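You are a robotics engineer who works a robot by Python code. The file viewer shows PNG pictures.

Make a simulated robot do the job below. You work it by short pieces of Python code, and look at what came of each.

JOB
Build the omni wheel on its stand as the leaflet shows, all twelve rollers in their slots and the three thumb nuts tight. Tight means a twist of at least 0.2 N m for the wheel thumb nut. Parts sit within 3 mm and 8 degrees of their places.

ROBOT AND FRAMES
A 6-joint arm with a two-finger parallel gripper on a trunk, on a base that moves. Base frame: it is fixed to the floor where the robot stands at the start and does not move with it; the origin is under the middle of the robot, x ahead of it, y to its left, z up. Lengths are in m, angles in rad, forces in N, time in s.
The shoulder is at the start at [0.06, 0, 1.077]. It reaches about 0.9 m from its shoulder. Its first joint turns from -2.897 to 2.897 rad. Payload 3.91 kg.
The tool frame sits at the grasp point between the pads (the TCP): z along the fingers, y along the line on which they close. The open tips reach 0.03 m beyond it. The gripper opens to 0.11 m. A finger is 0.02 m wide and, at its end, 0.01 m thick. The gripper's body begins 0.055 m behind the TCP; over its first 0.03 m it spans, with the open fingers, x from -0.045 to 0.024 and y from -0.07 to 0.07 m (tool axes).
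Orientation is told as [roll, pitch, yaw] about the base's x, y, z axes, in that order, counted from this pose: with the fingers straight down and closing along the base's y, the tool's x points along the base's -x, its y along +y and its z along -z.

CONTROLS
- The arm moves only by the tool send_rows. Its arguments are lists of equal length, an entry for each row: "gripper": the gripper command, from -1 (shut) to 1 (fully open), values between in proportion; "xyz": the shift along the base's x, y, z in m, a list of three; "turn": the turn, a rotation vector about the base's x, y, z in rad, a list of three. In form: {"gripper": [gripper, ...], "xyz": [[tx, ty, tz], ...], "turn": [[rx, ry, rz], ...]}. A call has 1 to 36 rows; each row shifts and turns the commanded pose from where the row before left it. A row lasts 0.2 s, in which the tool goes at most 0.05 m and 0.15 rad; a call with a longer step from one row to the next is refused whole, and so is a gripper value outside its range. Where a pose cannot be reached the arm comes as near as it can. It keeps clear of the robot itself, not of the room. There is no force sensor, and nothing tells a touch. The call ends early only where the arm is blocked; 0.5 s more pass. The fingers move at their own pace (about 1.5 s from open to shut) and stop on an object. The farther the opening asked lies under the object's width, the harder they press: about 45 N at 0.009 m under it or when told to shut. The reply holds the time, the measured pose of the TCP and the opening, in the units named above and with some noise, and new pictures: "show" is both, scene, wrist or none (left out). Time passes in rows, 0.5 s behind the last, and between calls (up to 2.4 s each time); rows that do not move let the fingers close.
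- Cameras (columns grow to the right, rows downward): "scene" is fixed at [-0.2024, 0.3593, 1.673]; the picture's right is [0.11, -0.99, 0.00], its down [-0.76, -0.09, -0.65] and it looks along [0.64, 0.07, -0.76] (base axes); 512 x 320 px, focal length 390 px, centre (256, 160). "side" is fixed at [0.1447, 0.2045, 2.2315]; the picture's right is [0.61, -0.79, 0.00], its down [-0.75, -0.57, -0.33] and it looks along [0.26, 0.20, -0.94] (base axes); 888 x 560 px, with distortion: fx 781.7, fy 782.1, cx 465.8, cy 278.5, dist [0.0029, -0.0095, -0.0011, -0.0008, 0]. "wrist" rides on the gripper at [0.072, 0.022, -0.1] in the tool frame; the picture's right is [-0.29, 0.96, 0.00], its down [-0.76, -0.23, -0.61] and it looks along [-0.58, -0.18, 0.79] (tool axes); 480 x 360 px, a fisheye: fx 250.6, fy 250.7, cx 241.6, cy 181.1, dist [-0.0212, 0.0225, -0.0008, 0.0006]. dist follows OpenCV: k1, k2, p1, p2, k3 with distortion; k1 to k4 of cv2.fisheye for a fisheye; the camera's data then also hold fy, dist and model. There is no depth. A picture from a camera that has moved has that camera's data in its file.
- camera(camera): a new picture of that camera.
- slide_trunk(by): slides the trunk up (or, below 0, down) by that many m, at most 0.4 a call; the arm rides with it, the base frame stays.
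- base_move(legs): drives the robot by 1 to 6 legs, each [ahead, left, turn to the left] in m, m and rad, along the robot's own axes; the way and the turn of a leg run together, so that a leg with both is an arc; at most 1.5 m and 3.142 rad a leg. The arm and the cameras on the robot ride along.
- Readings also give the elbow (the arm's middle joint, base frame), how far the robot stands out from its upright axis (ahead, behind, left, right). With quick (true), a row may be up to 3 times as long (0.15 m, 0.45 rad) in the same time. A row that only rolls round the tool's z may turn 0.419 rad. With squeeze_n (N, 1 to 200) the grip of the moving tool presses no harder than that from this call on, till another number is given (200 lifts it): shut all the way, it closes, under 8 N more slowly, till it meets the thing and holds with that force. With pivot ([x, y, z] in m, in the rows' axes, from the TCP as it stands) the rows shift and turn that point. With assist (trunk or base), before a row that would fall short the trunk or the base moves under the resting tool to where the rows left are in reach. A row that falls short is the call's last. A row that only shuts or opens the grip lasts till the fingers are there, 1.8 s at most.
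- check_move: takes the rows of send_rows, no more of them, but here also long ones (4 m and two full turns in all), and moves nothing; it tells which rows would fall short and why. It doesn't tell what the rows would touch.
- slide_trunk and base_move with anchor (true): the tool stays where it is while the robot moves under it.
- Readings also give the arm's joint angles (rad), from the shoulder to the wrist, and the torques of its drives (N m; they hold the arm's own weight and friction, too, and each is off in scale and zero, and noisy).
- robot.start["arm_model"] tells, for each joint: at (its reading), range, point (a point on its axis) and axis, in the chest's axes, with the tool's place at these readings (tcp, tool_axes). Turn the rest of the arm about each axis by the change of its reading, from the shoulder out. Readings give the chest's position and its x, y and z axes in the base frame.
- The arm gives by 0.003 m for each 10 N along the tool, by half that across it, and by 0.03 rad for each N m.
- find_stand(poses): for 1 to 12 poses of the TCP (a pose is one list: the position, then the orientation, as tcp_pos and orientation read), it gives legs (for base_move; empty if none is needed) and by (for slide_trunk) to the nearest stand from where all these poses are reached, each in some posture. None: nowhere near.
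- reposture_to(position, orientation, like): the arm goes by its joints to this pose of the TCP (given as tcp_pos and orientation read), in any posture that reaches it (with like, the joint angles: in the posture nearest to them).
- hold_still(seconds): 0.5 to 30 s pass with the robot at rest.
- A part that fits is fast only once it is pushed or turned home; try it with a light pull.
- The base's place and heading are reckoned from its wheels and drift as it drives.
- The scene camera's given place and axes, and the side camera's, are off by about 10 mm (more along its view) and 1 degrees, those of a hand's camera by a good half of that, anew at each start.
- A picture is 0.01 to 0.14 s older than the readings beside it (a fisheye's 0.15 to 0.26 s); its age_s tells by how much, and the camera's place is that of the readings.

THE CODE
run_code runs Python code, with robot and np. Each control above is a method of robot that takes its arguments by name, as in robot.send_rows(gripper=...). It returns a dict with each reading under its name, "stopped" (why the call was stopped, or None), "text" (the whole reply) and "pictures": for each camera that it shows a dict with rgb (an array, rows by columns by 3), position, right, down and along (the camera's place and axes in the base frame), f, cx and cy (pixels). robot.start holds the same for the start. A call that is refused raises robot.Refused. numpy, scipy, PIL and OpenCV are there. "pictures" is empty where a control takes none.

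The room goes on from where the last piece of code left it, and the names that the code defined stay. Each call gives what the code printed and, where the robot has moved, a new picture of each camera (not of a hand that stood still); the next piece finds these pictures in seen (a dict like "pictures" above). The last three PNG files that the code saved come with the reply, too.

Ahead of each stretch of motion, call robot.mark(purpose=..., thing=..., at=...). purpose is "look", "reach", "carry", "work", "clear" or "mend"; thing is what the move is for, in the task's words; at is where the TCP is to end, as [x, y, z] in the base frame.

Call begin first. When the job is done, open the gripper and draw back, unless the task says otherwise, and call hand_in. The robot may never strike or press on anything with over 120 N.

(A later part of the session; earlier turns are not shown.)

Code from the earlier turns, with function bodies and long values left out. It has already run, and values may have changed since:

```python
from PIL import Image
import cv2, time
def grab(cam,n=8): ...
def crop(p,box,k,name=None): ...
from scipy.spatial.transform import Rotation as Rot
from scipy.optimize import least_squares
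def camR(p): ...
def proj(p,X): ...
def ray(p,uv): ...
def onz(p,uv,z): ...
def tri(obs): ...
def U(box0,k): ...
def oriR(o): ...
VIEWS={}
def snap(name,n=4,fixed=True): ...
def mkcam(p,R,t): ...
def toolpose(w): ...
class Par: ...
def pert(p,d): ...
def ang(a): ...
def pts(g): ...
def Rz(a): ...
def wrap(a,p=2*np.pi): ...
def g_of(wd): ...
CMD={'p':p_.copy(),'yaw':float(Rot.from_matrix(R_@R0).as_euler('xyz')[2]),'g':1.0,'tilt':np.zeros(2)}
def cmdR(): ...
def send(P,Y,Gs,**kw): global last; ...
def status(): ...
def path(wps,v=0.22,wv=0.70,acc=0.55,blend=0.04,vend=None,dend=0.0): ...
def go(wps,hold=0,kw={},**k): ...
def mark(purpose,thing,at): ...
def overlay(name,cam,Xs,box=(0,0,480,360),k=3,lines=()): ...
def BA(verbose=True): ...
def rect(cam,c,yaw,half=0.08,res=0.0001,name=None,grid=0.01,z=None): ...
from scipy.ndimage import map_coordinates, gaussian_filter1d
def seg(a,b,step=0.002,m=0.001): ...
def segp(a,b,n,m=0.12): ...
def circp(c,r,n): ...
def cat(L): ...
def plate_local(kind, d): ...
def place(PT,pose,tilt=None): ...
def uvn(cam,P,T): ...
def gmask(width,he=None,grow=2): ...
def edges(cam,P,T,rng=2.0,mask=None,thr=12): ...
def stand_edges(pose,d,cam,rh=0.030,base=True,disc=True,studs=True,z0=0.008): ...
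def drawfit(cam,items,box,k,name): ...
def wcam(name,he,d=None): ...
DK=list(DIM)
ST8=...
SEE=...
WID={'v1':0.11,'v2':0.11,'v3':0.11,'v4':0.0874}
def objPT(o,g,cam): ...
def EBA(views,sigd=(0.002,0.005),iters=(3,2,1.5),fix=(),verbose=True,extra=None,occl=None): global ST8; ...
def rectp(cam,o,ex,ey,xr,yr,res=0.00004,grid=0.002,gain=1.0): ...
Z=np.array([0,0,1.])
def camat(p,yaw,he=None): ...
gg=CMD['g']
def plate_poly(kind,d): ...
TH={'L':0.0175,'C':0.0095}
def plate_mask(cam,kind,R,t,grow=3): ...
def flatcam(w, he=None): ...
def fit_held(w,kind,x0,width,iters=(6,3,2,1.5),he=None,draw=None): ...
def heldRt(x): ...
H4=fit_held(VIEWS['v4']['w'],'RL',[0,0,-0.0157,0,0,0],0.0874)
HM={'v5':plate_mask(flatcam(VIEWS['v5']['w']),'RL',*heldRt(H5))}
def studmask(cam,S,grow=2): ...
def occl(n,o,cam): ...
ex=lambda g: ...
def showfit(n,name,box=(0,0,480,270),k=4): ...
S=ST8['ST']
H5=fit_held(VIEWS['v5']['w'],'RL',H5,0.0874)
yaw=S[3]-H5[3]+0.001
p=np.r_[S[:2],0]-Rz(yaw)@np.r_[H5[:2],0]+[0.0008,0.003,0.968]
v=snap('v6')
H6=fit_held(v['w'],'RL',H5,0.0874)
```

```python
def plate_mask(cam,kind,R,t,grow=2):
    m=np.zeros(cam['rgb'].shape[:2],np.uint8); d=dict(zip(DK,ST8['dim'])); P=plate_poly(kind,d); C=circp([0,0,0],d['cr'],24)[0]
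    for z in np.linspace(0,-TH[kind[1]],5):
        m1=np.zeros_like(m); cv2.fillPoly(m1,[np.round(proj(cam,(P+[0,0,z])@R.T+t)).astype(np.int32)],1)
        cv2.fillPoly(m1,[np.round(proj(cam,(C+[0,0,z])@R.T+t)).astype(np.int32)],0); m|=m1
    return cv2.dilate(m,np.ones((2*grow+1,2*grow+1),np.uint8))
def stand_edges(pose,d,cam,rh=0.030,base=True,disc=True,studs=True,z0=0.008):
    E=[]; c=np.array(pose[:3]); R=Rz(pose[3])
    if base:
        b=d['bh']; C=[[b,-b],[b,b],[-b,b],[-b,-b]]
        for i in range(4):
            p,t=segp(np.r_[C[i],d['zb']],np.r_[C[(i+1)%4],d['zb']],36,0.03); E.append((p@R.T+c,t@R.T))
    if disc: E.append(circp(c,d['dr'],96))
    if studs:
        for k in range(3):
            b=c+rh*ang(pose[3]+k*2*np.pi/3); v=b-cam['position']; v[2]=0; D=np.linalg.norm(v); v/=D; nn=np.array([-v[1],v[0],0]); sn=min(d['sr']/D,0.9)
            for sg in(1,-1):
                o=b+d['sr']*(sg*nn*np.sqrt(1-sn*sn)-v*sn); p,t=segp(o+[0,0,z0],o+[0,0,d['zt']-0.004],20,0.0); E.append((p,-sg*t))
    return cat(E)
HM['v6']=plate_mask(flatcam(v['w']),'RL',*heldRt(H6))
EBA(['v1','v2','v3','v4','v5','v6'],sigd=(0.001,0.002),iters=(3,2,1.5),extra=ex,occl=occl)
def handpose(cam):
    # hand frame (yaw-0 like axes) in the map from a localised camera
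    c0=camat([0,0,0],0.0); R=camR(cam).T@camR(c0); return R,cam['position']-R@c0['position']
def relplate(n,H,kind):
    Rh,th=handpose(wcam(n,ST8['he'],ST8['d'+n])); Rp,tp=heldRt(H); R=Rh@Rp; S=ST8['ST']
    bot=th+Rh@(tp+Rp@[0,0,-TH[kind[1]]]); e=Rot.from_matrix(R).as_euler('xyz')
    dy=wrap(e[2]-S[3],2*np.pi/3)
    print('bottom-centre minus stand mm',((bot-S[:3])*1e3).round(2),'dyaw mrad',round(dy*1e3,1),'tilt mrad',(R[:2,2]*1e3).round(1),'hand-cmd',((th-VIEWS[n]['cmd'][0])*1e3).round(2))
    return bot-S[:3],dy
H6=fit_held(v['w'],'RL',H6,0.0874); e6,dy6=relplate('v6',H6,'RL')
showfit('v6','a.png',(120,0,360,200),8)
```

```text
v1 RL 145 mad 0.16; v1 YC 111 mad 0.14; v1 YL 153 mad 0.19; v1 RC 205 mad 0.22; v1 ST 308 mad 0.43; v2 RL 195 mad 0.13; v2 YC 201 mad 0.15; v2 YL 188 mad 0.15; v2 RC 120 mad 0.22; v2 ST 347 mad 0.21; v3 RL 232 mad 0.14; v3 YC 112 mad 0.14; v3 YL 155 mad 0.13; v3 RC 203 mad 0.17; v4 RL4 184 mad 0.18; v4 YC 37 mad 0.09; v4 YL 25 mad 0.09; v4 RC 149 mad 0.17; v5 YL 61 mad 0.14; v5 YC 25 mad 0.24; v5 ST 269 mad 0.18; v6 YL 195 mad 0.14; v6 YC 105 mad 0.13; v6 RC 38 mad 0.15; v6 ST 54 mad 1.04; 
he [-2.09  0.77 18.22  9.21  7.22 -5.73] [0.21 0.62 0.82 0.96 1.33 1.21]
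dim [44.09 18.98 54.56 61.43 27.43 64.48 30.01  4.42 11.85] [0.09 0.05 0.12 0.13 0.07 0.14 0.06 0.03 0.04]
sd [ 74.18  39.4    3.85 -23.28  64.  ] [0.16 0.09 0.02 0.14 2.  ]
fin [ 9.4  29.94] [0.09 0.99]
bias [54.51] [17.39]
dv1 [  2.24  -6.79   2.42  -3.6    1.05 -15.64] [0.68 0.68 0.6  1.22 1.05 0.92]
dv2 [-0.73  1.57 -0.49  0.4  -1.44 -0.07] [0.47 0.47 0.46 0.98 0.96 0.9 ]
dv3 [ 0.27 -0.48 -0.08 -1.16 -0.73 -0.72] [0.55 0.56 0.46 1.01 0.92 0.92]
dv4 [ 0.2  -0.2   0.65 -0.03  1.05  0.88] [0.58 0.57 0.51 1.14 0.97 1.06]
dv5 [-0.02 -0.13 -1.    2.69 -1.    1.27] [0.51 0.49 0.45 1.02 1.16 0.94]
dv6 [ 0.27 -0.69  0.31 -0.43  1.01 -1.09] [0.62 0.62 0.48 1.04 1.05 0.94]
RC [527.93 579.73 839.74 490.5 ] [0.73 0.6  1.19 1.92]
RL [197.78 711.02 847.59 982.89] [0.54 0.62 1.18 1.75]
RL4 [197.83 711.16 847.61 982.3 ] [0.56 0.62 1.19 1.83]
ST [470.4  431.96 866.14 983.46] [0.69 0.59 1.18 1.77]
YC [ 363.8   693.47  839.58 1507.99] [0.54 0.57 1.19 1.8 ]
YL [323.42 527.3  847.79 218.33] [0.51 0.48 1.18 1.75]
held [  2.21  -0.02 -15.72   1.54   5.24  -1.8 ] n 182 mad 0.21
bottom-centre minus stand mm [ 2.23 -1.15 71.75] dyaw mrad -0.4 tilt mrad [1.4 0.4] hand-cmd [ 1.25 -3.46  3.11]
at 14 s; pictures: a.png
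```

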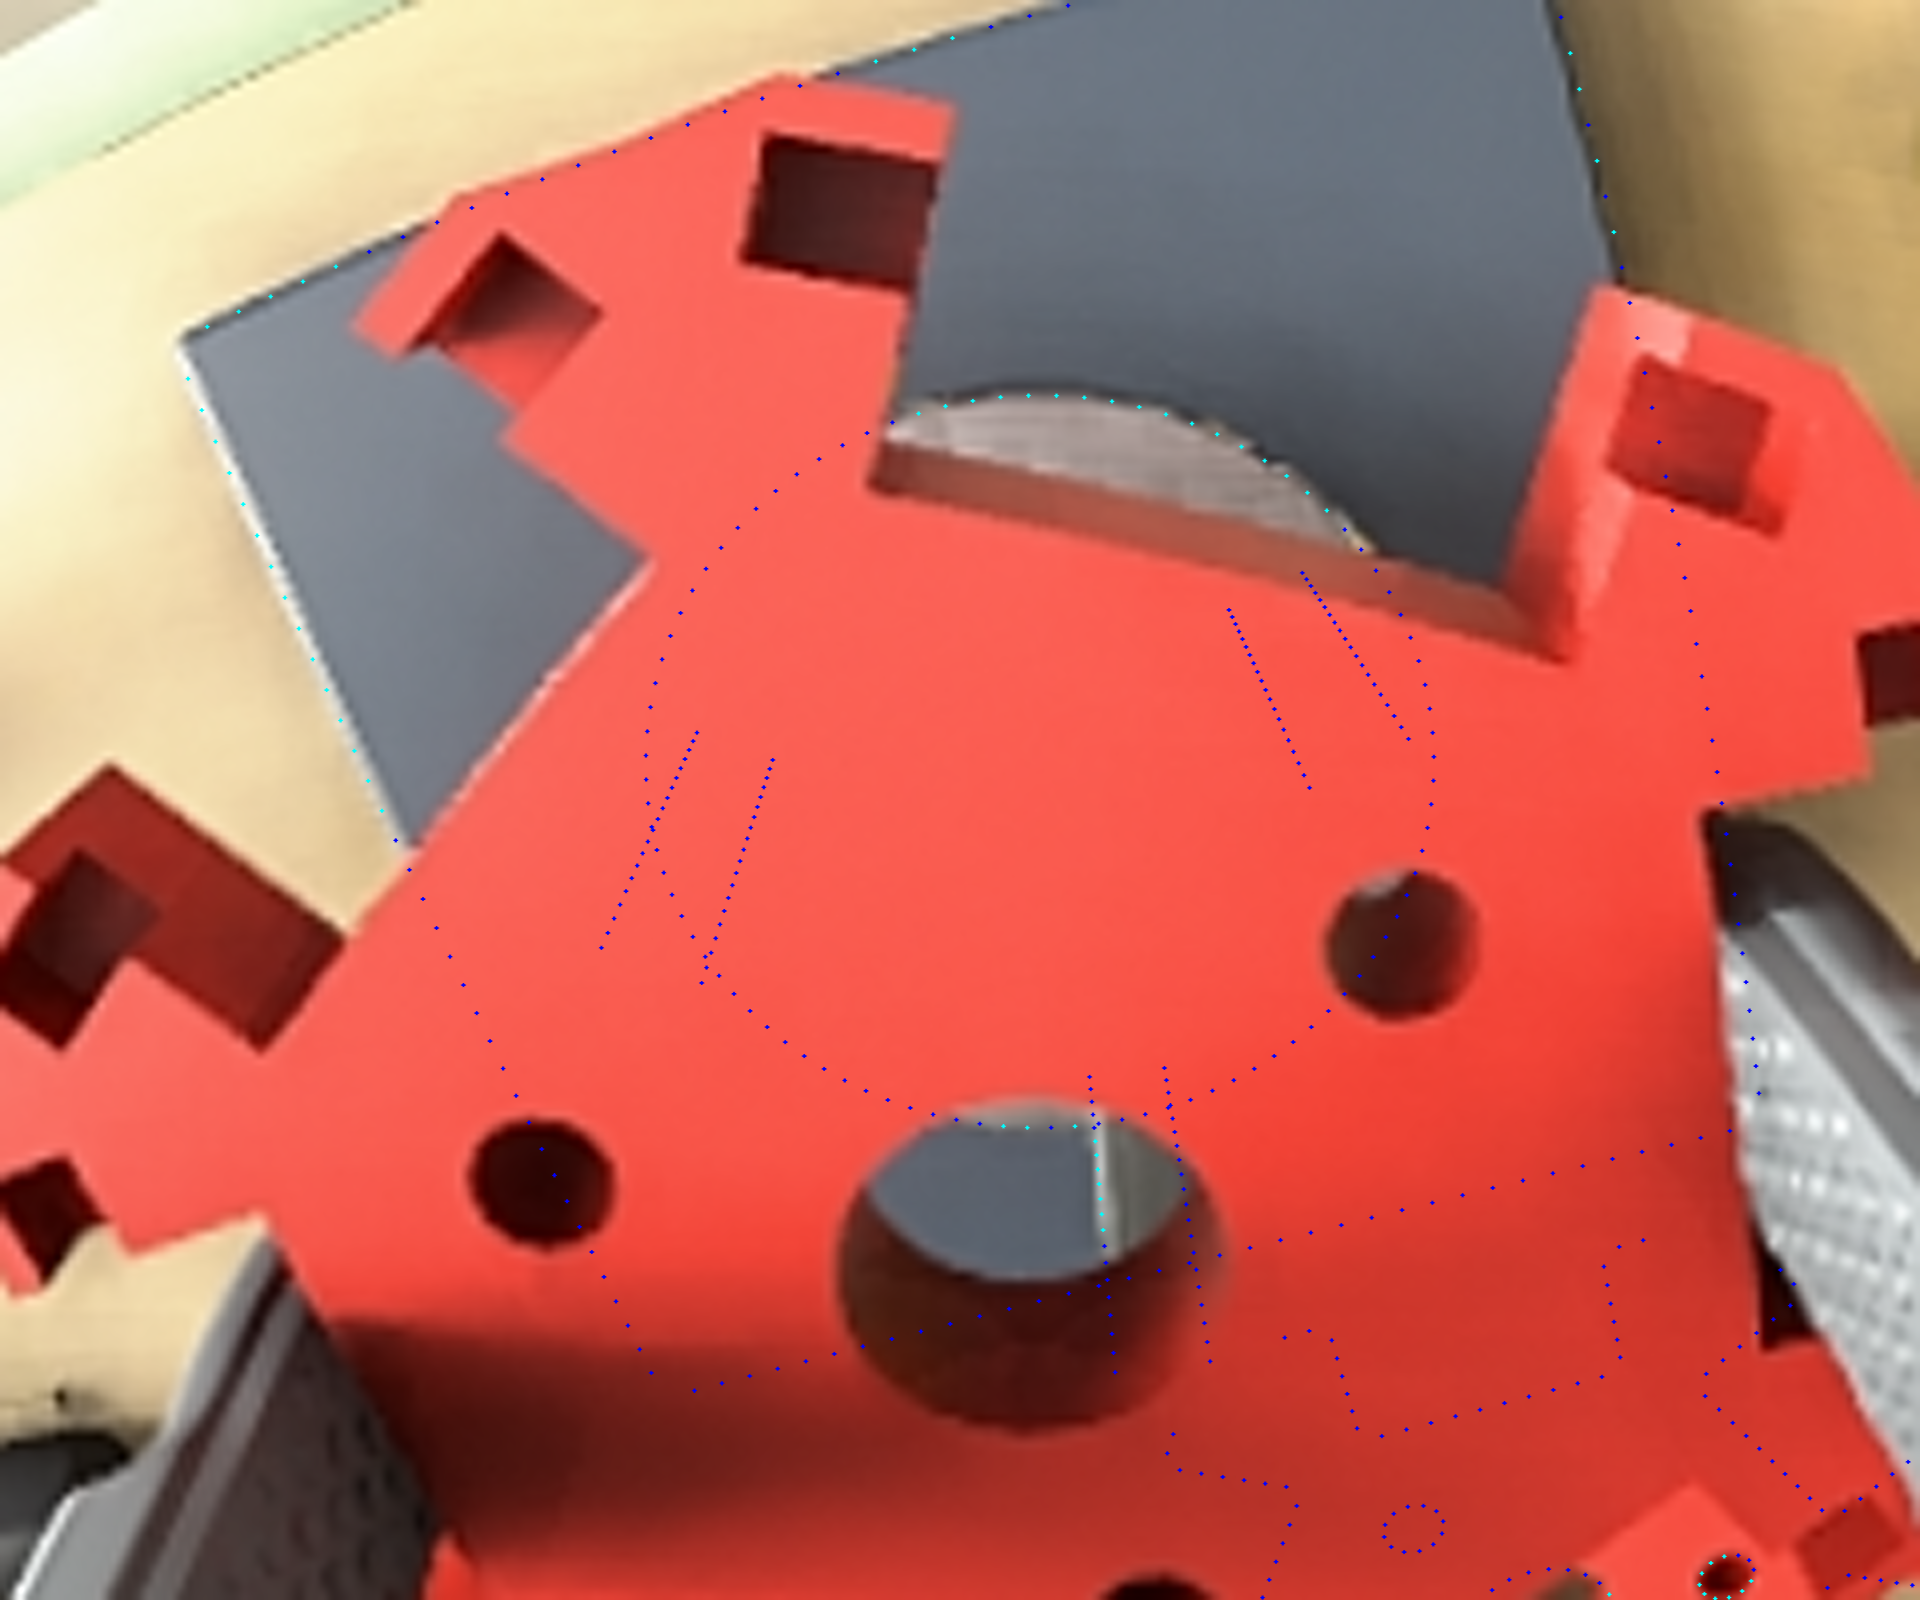

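```python
import matplotlib; matplotlib.use('Agg'); import matplotlib.pyplot as plt
def sample(cam,P):
    u=proj(cam,P.reshape(-1,3)); return np.stack([map_coordinates(cam['rgb'][...,c],[u[:,1],u[:,0]],order=3,mode='nearest') for c in range(3)],-1).reshape(P.shape[:-1]+(3,)),u.reshape(P.shape[:-1]+(2,))
S=ST8['ST']; rows=[]
for n in['v1','v2','v5','v6']:
    cam=wcam(n,ST8['he'],ST8['d'+n]); ims=[]
    for k in range(4):
        a=S[3]+k*np.pi/2
        o=S[:3]+[0,0,ST8['sd'][3]]
        xs=np.arange(0.069,0.081,0.00005); ts=np.linspace(-0.072,0.072,360)
        P=o+xs[None,:,None]*ang(a)+ts[:,None,None]*ang(a+np.pi/2)
        im=sample(cam,P)[0].clip(0,255).astype(np.uint8); im[::6,120]=(0,255,255); im[:,:2]=0; ims.append(im)
    for k in range(3):
        b=S[:3]+0.03*ang(S[3]+k*2*np.pi/3); vv=b-cam['position']; vv[2]=0; vv/=np.linalg.norm(vv); nn=np.array([-vv[1],vv[0],0])
        xs=np.arange(-0.007,0.007,0.00005); zs=np.linspace(0.072,-0.004,360)
        P=b+xs[None,:,None]*nn+zs[:,None,None]*Z
        im=sample(cam,P)[0].clip(0,255).astype(np.uint8); im[::6,60]=(0,255,255); im[::6,220]=(0,255,255); im[38,::6]=(0,255,255); im[:,:2]=0; ims.append(im)
    rows.append(np.hstack(ims))
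Image.fromarray(np.vstack(rows)).save('a.png')
```

```text
Traceback (most recent call last):
  File "code25", line 2, in <module>
    import matplotlib; matplotlib.use('Agg'); import matplotlib.pyplot as plt
    ^^^^^^^^^^^^^^^^^
ModuleNotFoundError: No module named 'matplotlib'
at 14 s; pictures: none, as the robot has not moved
```

```python
def sample(cam,P):
    u=proj(cam,P.reshape(-1,3)); return np.stack([map_coordinates(cam['rgb'][...,c],[u[:,1],u[:,0]],order=3,mode='nearest') for c in range(3)],-1).reshape(P.shape[:-1]+(3,)),u.reshape(P.shape[:-1]+(2,))
def standcheck(views,name):
  S=ST8['ST']; rows=[]
  for n in views:
    cam=wcam(n,ST8['he'],ST8['d'+n]); ims=[]
    for k in range(4):
        a=S[3]+k*np.pi/2
        o=S[:3]+[0,0,ST8['sd'][3]]
        xs=np.arange(0.069,0.081,0.00005); ts=np.linspace(-0.072,0.072,360)
        P=o+xs[None,:,None]*ang(a)+ts[:,None,None]*ang(a+np.pi/2)
        im=sample(cam,P)[0].clip(0,255).astype(np.uint8); im[::3,120]=(0,255,255); im[:,:2]=0; ims.append(im)
    for k in range(3):
        b=S[:3]+0.03*ang(S[3]+k*2*np.pi/3); vv=b-cam['position']; vv[2]=0; vv/=np.linalg.norm(vv); nn=np.array([-vv[1],vv[0],0])
        xs=np.arange(-0.007,0.007,0.00005); zs=np.linspace(0.072,-0.004,360)
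        P=b+xs[None,:,None]*nn+zs[:,None,None]*Z
        im=sample(cam,P)[0].clip(0,255).astype(np.uint8); im[::3,60]=(0,255,255); im[::3,220]=(0,255,255); im[38,::3]=(0,255,255); im[:,:2]=0; ims.append(im)
    rows.append(np.hstack(ims))
  Image.fromarray(np.vstack(rows)).save(name)
standcheck(['v1','v2','v5','v6'],'a.png')
```

```text
at 14 s; pictures: a.png
```

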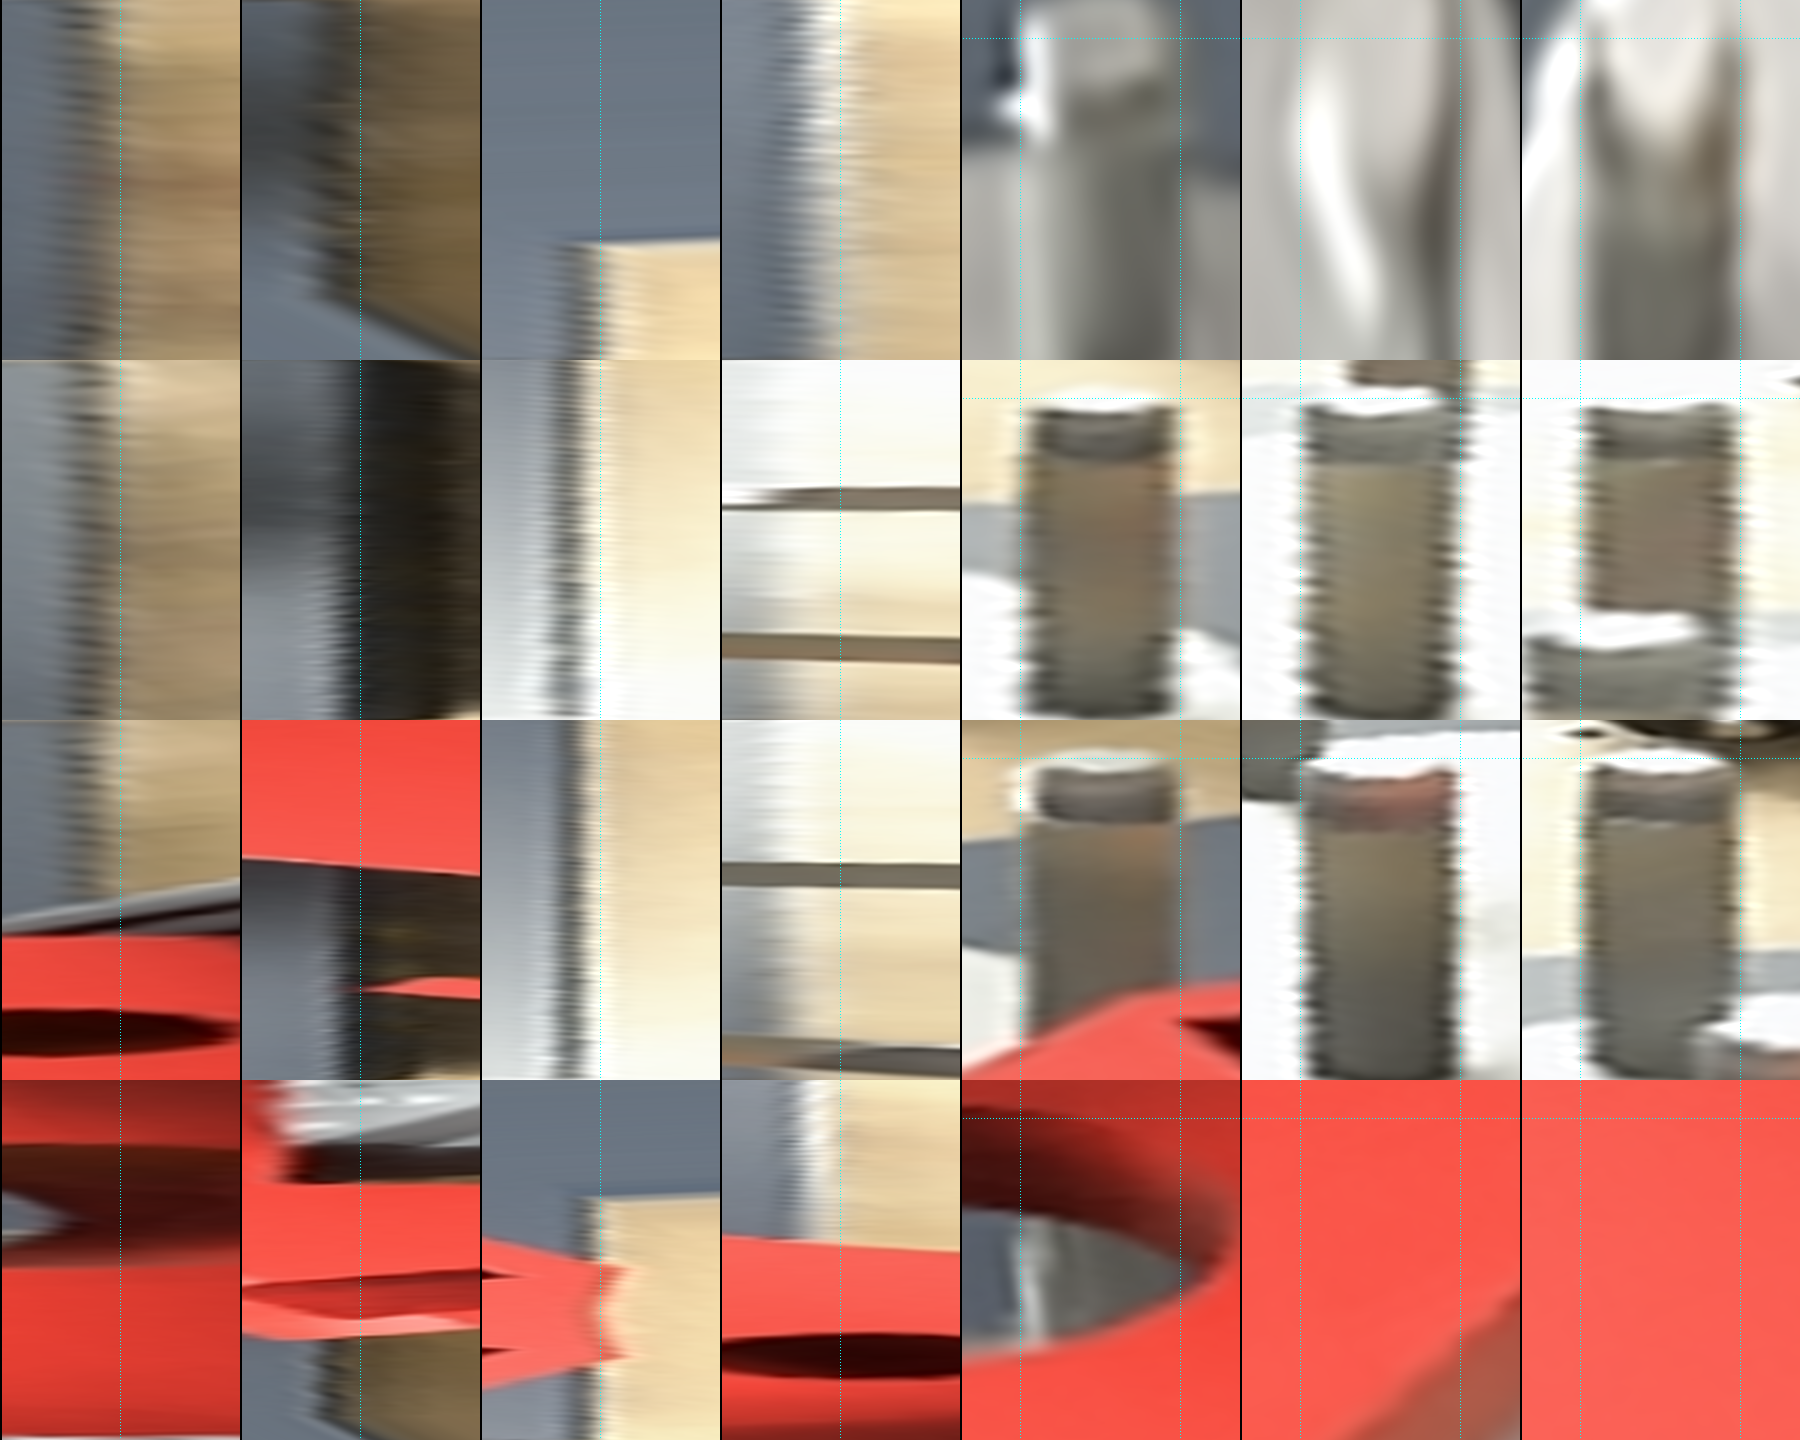

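```python
def locate(n,objs,width,mask=None,iters=(4,2.5,1.5,1.5),sig=(0.0015,0.003),wts={}):
    d=ST8.get('d'+n,np.zeros(6)).copy(); he=ST8['he']; mk=gmask(width,he)
    if mask is not None: mk=mk|mask
    for rng in iters:
        cam=wcam(n,he,d); ms=[]
        for o in objs:
            P,T=objPT(o,ST8,cam); e,nn,ok=edges(cam,P,T,rng,mk); ms.append((P[ok],e[ok],nn[ok],(ST8['bias'][0] if o!='ST' else 0),wts.get(o,0.3 if o!='ST' else 0.6)))
        def res(d):
            c=wcam(n,he,d); out=[d/([sig[0]]*3+[sig[1]]*3)]
            for P,e,nn,b,sg in ms:
                if len(P): rr=(((proj(c,P)-e)*nn).sum(1)+b)/sg; out.append(np.sign(rr)*np.sqrt(np.log1p(rr**2)))
            return np.concatenate(out)
        sol=least_squares(res,d,x_scale=0.001); d=sol.x
    ST8['d'+n]=d; SEE[n]=objs; WID[n]=width
    if mask is not None: HM[n]=mask
    print('locate',n,(d*1e3).round(2),'n',[len(m[0]) for m in ms])
p=CMD['p']+[-e6[0],-e6[1],-0.0052]
go([(p,CMD['yaw']-dy6,gg)],hold=2,v=0.03)
v=snap('v7'); H7=fit_held(v['w'],'RL',H6,0.0874)
locate('v7',['YL','YC','RC','ST'],0.0874,plate_mask(flatcam(v['w']),'RL',*heldRt(H7))); e7,dy7=relplate('v7',H7,'RL')
```

```text
t 15.0 cmd [0.4679 0.4337 0.9628] 0.9835 | cam-cmd mm [ 1.43 -1.64  3.53] rot mrad [-3.  -1.3 -1.6] | read-cmd [ 0.5 -2.3  3.1] grip 0.0873
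   q [0.033, 0.487, 0.0, 1.792, -0.003, 0.864, 0.005] tau [0.04, -11.51, 0.25, -5.81, -0.08, -0.13, 0.07] chest z 1.077
held [  2.22  -0.03 -15.72   1.51   5.29  -1.94] n 186 mad 0.2
locate v7 [-0.81 -0.46 -0.07 -2.59  0.38 -0.16] n [194, 107, 34, 57]
bottom-centre minus stand mm [-0.68  1.12 66.77] dyaw mrad -0.3 tilt mrad [2.4 1. ] hand-cmd [ 0.59 -2.32  3.34]
at 15 s; pictures: scene, wrist, side
```

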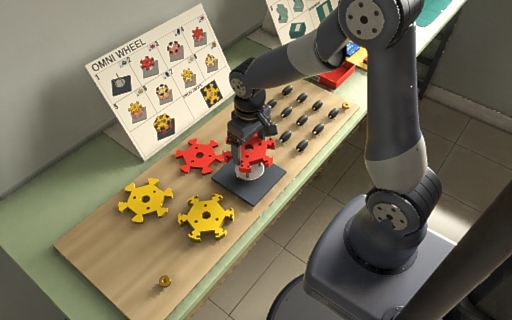

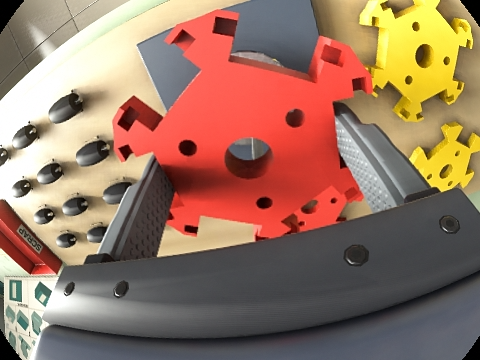

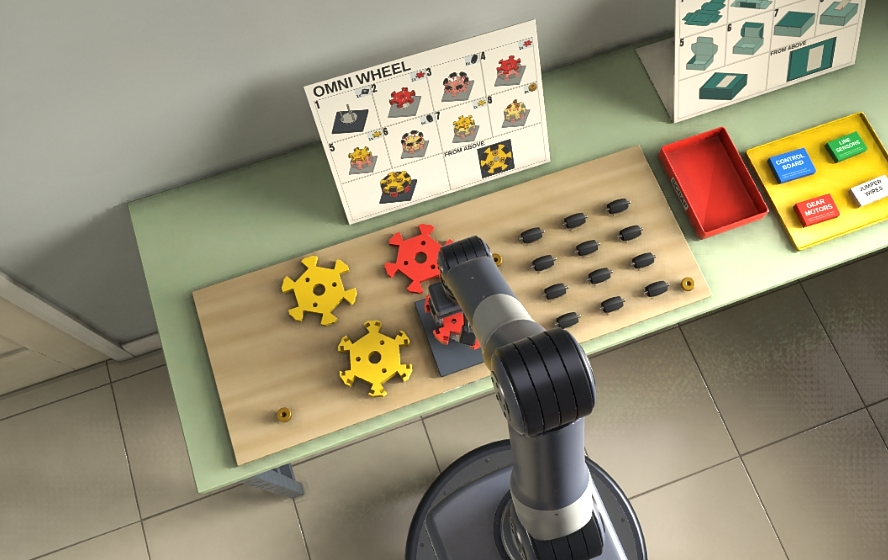

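```python
def step_plate(n,dp,dyaw,kind,H,objs,width,hold=2,v_=0.03):
    go([(CMD['p']+dp,CMD['yaw']+dyaw,CMD['g'])],hold=hold,v=v_)
    v=snap(n,fixed=False); H=fit_held(v['w'],kind,H,width)
    locate(n,objs,width,plate_mask(flatcam(v['w']),kind,*heldRt(H))); e,dy=relplate(n,H,kind)
    return H,e,dy
H,e,dy=step_plate('v8',np.array([0.0004,-0.00065,-0.0017]),0,'RL',H7,['YL','YC','RC','ST'],0.0874,hold=1)
```

```text
t 15.6 cmd [0.4683 0.433  0.9611] 0.9835 | cam-cmd mm [ 0.43 -1.47  2.13] rot mrad [-3.4 -3.3 -4. ] | read-cmd [-0.3 -0.8  1.3] grip 0.0873
   q [0.033, 0.494, 0.0, 1.796, -0.003, 0.855, 0.005] tau [0.04, -11.58, 0.37, -5.91, -0.21, -0.13, 0.07] chest z 1.077
held [  2.22  -0.03 -15.72   1.53   5.58  -1.88] n 186 mad 0.22
locate v8 [-0.04 -0.61  1.21 -1.86  2.35  2.33] n [193, 95, 38, 55]
bottom-centre minus stand mm [-0.79  0.69 64.89] dyaw mrad -0.1 tilt mrad [2.7 0.6] hand-cmd [ 0.1  -2.12  3.15]
at 16 s; pictures: scene, wrist, side
```

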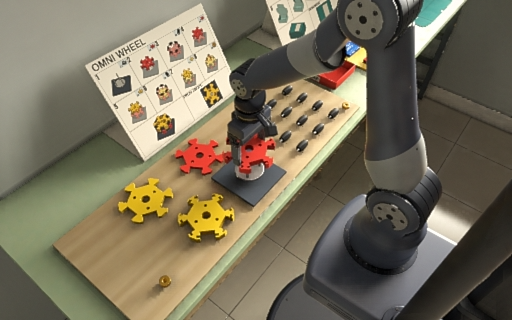

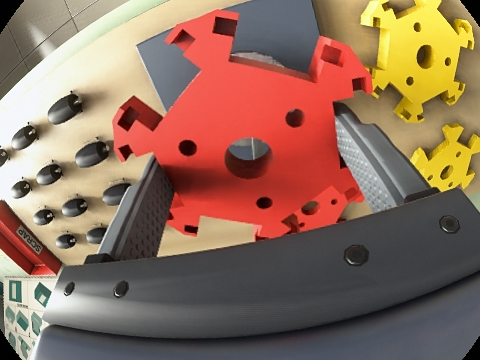

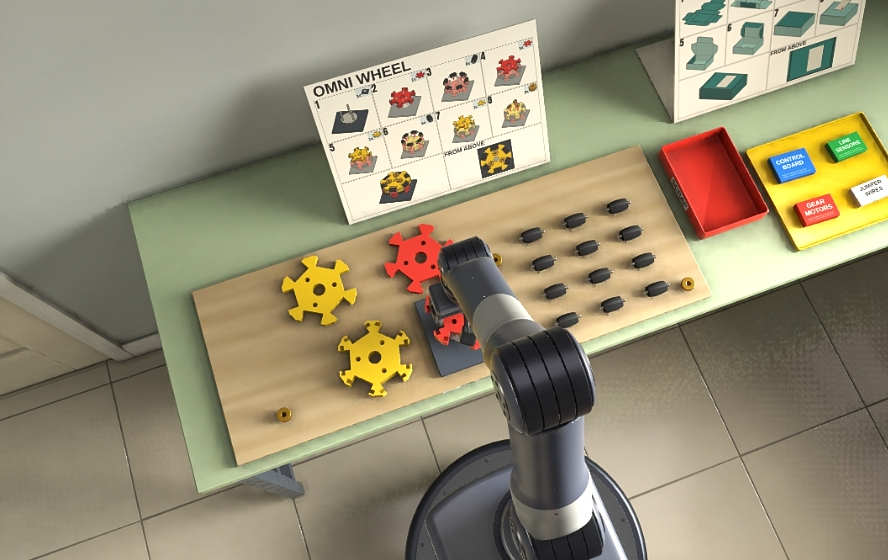

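```python
H,e,dy=step_plate('v9',np.array([0.0007,-0.0006,-0.0008]),0,'RL',H,['YL','YC','RC','ST'],0.0874,hold=1)
```

```text
t 16.1 cmd [0.469  0.4324 0.9603] 0.9835 | cam-cmd mm [-0.26 -0.96  3.03] rot mrad [-3.4 -3.3 -3.9] | read-cmd [-1.1 -0.3  2.2] grip 0.0873
   q [0.033, 0.492, 0.0, 1.796, -0.003, 0.855, 0.005] tau [-0.02, -11.83, 0.23, -6.24, -0.15, -0.04, 0.08] chest z 1.077
held [  2.22  -0.03 -15.72   1.79   5.7   -2.07] n 182 mad 0.21
locate v9 [ 0.02 -0.6   0.19 -2.16  1.75  2.48] n [189, 94, 38, 53]
bottom-centre minus stand mm [-0.66  0.57 63.98] dyaw mrad 0.4 tilt mrad [2.  0.7] hand-cmd [-0.5  -1.63  3.05]
at 16 s; pictures: scene, wrist, side
```

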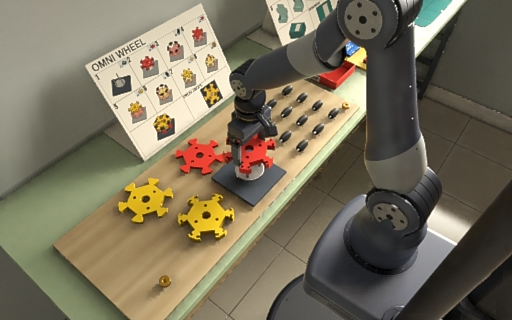

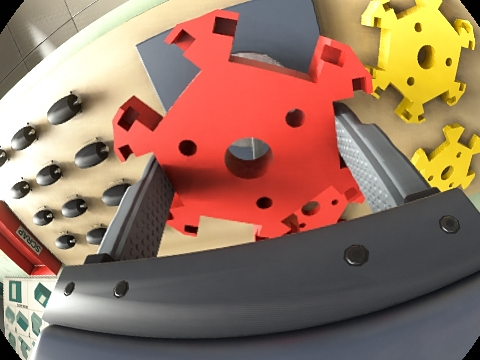

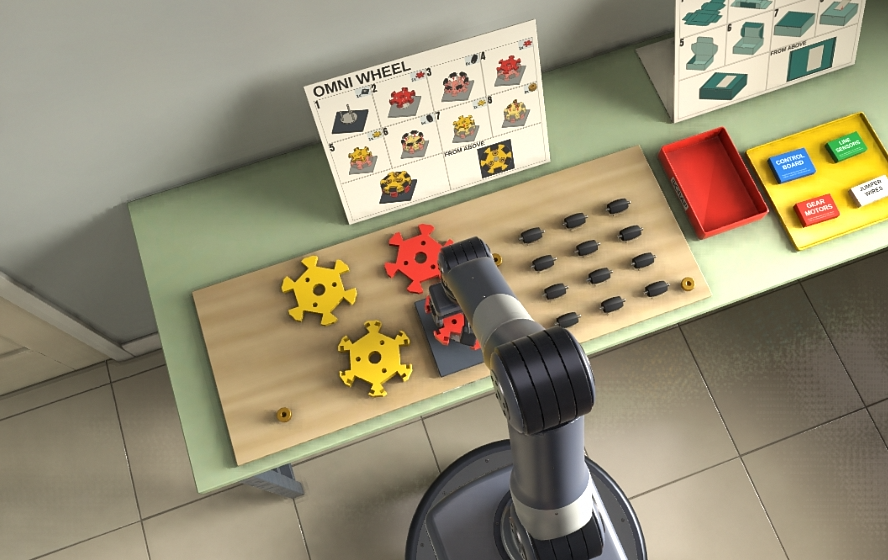

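```python
H,e,dy=step_plate('v10',np.array([0.0002,-0.00015,-0.006]),0,'RL',H,['YL','YC','RC','ST'],0.0874,hold=1,v_=0.015)
```

```text
t 17.0 cmd [0.4692 0.4323 0.9543] 0.9835 | cam-cmd mm [ 0.15 -0.76  2.21] rot mrad [-3.3 -2.8 -3.2] | read-cmd [-1.2 -1.9  2.6] grip 0.0873
   q [0.035, 0.506, 0.0, 1.801, -0.003, 0.836, 0.003] tau [0.65, -11.27, 0.21, -5.82, -0.16, -0.15, 0.07] chest z 1.077
held [  2.22  -0.04 -15.74   1.38   4.99  -1.98] n 186 mad 0.2
locate v10 [-0.83 -0.71  1.88 -2.36  0.48  1.45] n [188, 87, 41, 54]
bottom-centre minus stand mm [-0.69  0.43 58.88] dyaw mrad -0.4 tilt mrad [0.7 1.2] hand-cmd [-0.78 -1.6   3.96]
at 17 s; pictures: scene, wrist, side
```

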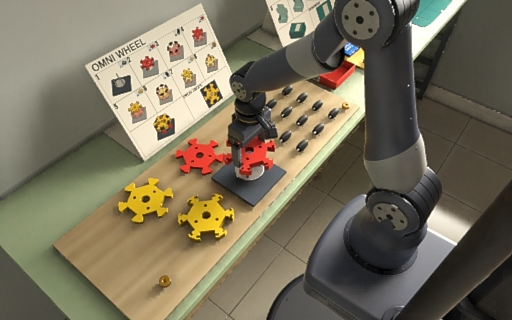

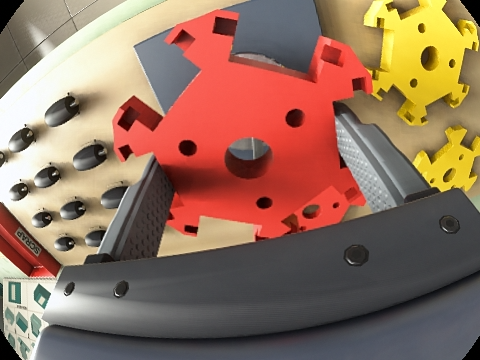

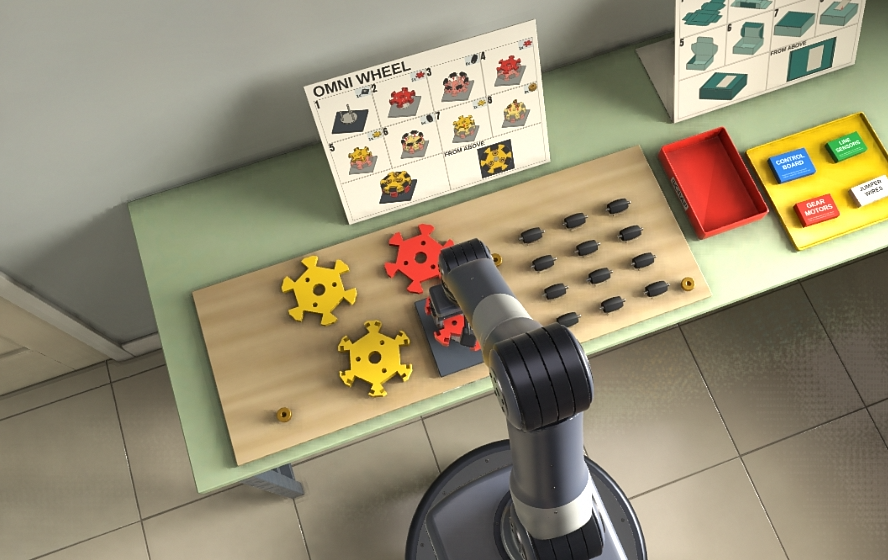

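```python
H,e,dy=step_plate('v11',np.array([0.0,0.0,-0.022]),0,'RL',H,['YL','YC','RC','ST'],0.0874,hold=0,v_=0.05)
crop(VIEWS['v11']['w'],(100,0,400,240),5,'a.png');
```

```text
t 18.1 cmd [0.4692 0.4323 0.9323] 0.9835 | cam-cmd mm [0.95 0.07 2.2 ] rot mrad [-3.5 -1.2 -2.5] | read-cmd [-0.2 -2.   1.6] grip 0.0873
   q [0.037, 0.557, 0.0, 1.813, -0.003, 0.771, 0.003] tau [-0.83, -11.67, 0.47, -5.32, -0.25, -0.13, 0.15] chest z 1.077
held [  2.21  -0.04 -15.69   1.53   5.17  -1.77] n 173 mad 0.25
locate v11 [-0.35 -1.19  2.04 -3.58  0.63  2.27] n [159, 43, 22, 26]
bottom-centre minus stand mm [ 0.46  0.66 37.04] dyaw mrad 1.3 tilt mrad [2.8 2.7] hand-cmd [ 0.45 -1.32  4.07]
at 18 s; pictures: scene, wrist, side, a.png
```

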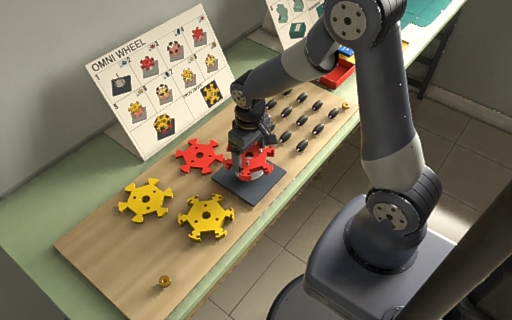

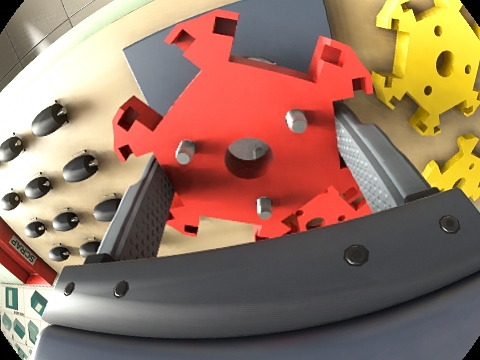

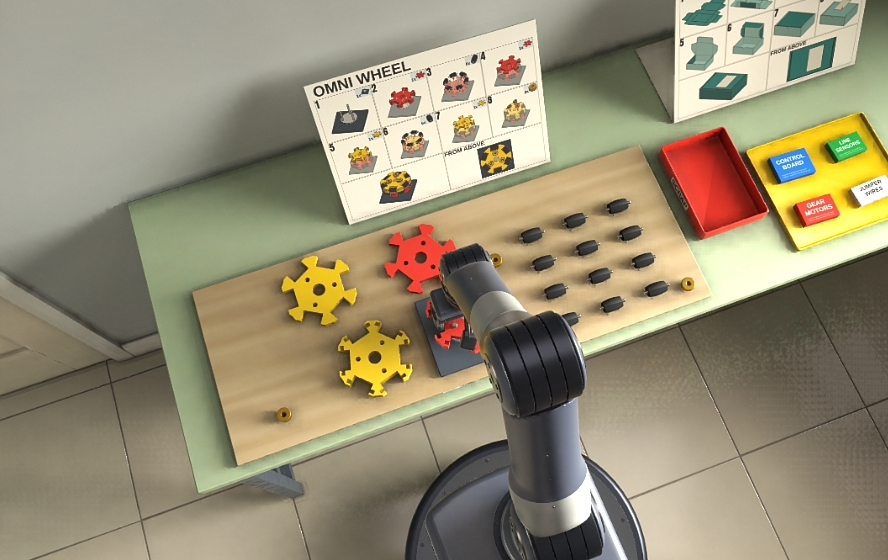

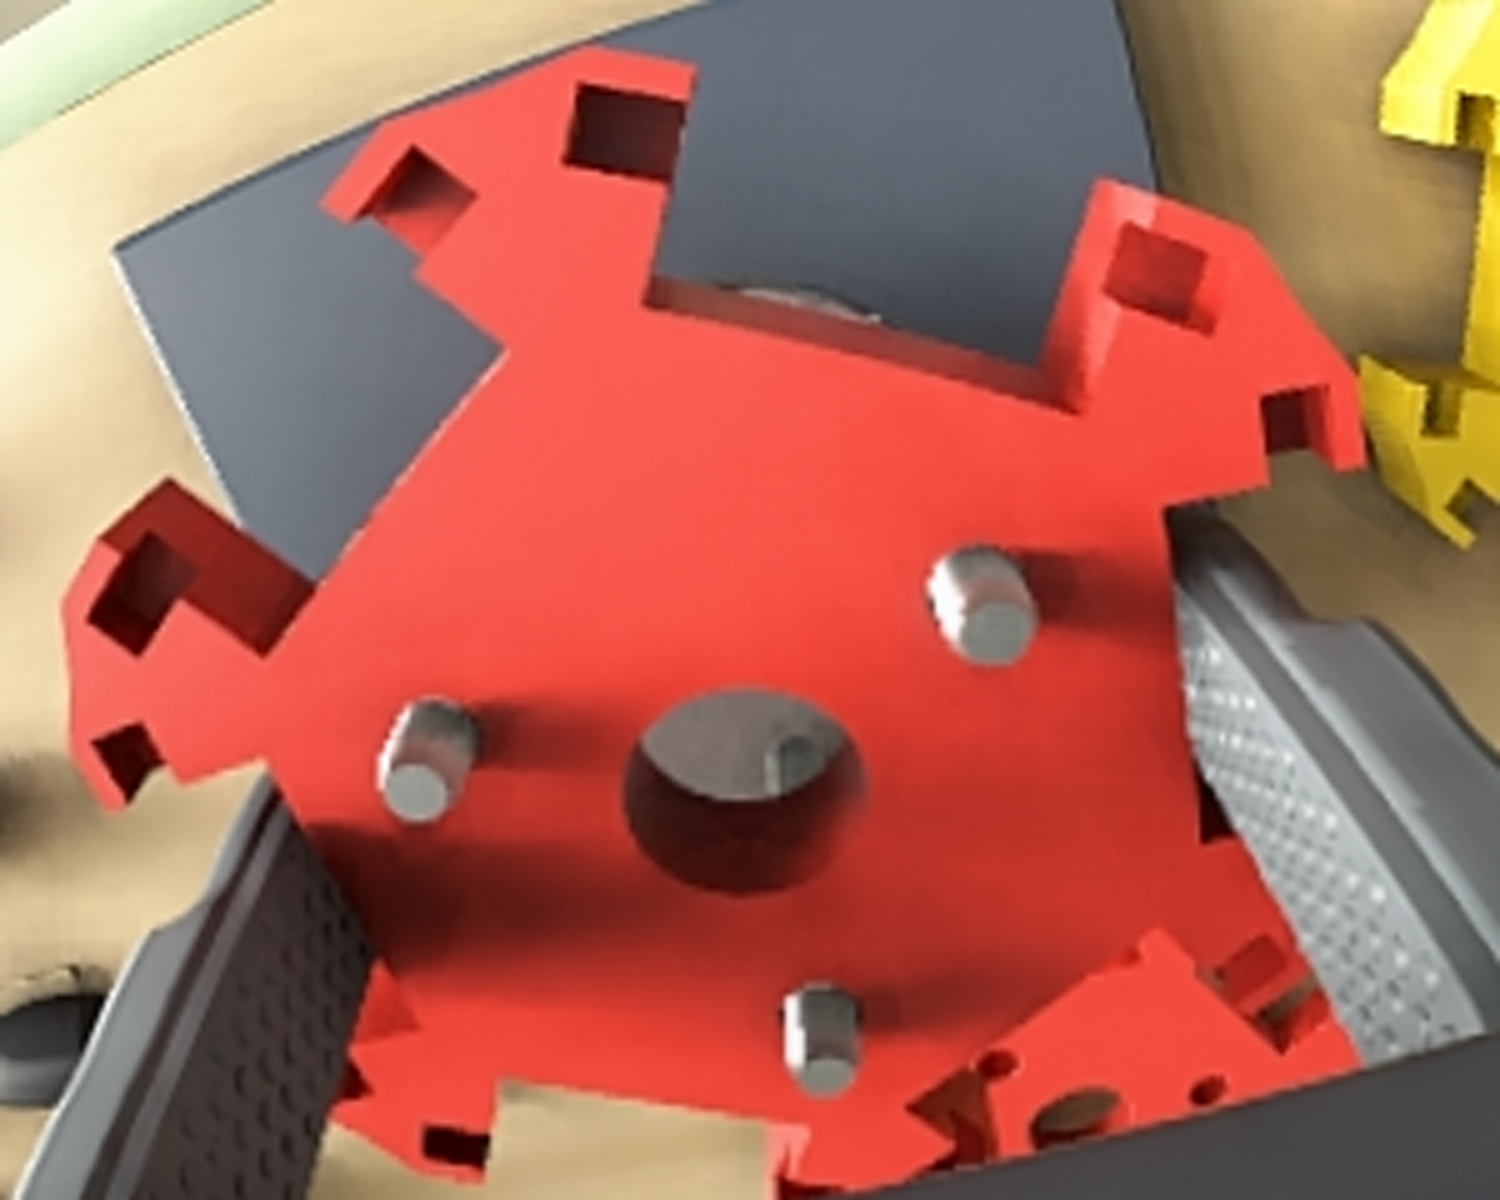

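```python
p=CMD['p']+[0,0,-0.0378]
A=path([(p,CMD['yaw'],CMD['g'])],v=0.07,vend=0.02,dend=0.004)
send(A[:,:3],A[:,3],A[:,4]); status()
v=snap('v12',fixed=False); H=fit_held(v['w'],'RL',H,0.0874)
locate('v12',['YL','YC','RC','ST'],0.0874,plate_mask(flatcam(v['w']),'RL',*heldRt(H))); e,dy=relplate('v12',H,'RL')
if e[2]<0.002:
    mark('clear','red slotted wheel plate',CMD['p']+[0,0,0.07])
    send([CMD['p']],[CMD['yaw']],[g_of(0.100)]); status()
    v=snap('v13',fixed=False)
crop(v['w'],(0,0,480,270),4,'a.png');
```

```text
t 19.0 cmd [0.4692 0.4323 0.8945] 0.9835 | cam-cmd mm [ 0.19 -0.16  5.96] rot mrad [-5.  -1.7 -2.1] | read-cmd [-0.1 -2.2  5.4] grip 0.0873
   q [0.035, 0.644, 0.0, 1.826, -0.007, 0.675, 0.005] tau [0.04, -8.94, 0.19, -3.37, -0.49, -0.62, 0.24] chest z 1.0773
held [  2.22  -0.01 -15.72   1.67   4.96  -1.98] n 168 mad 0.22
locate v12 [ 0.61 -1.26  1.5   0.25  1.7   2.49] n [108, 2, 17, 37]
bottom-centre minus stand mm [0.53 0.79 2.53] dyaw mrad 2.1 tilt mrad [3.  0.4] hand-cmd [ 0.55 -1.29  7.4 ]
at 19 s; pictures: scene, wrist, side, a.png
```

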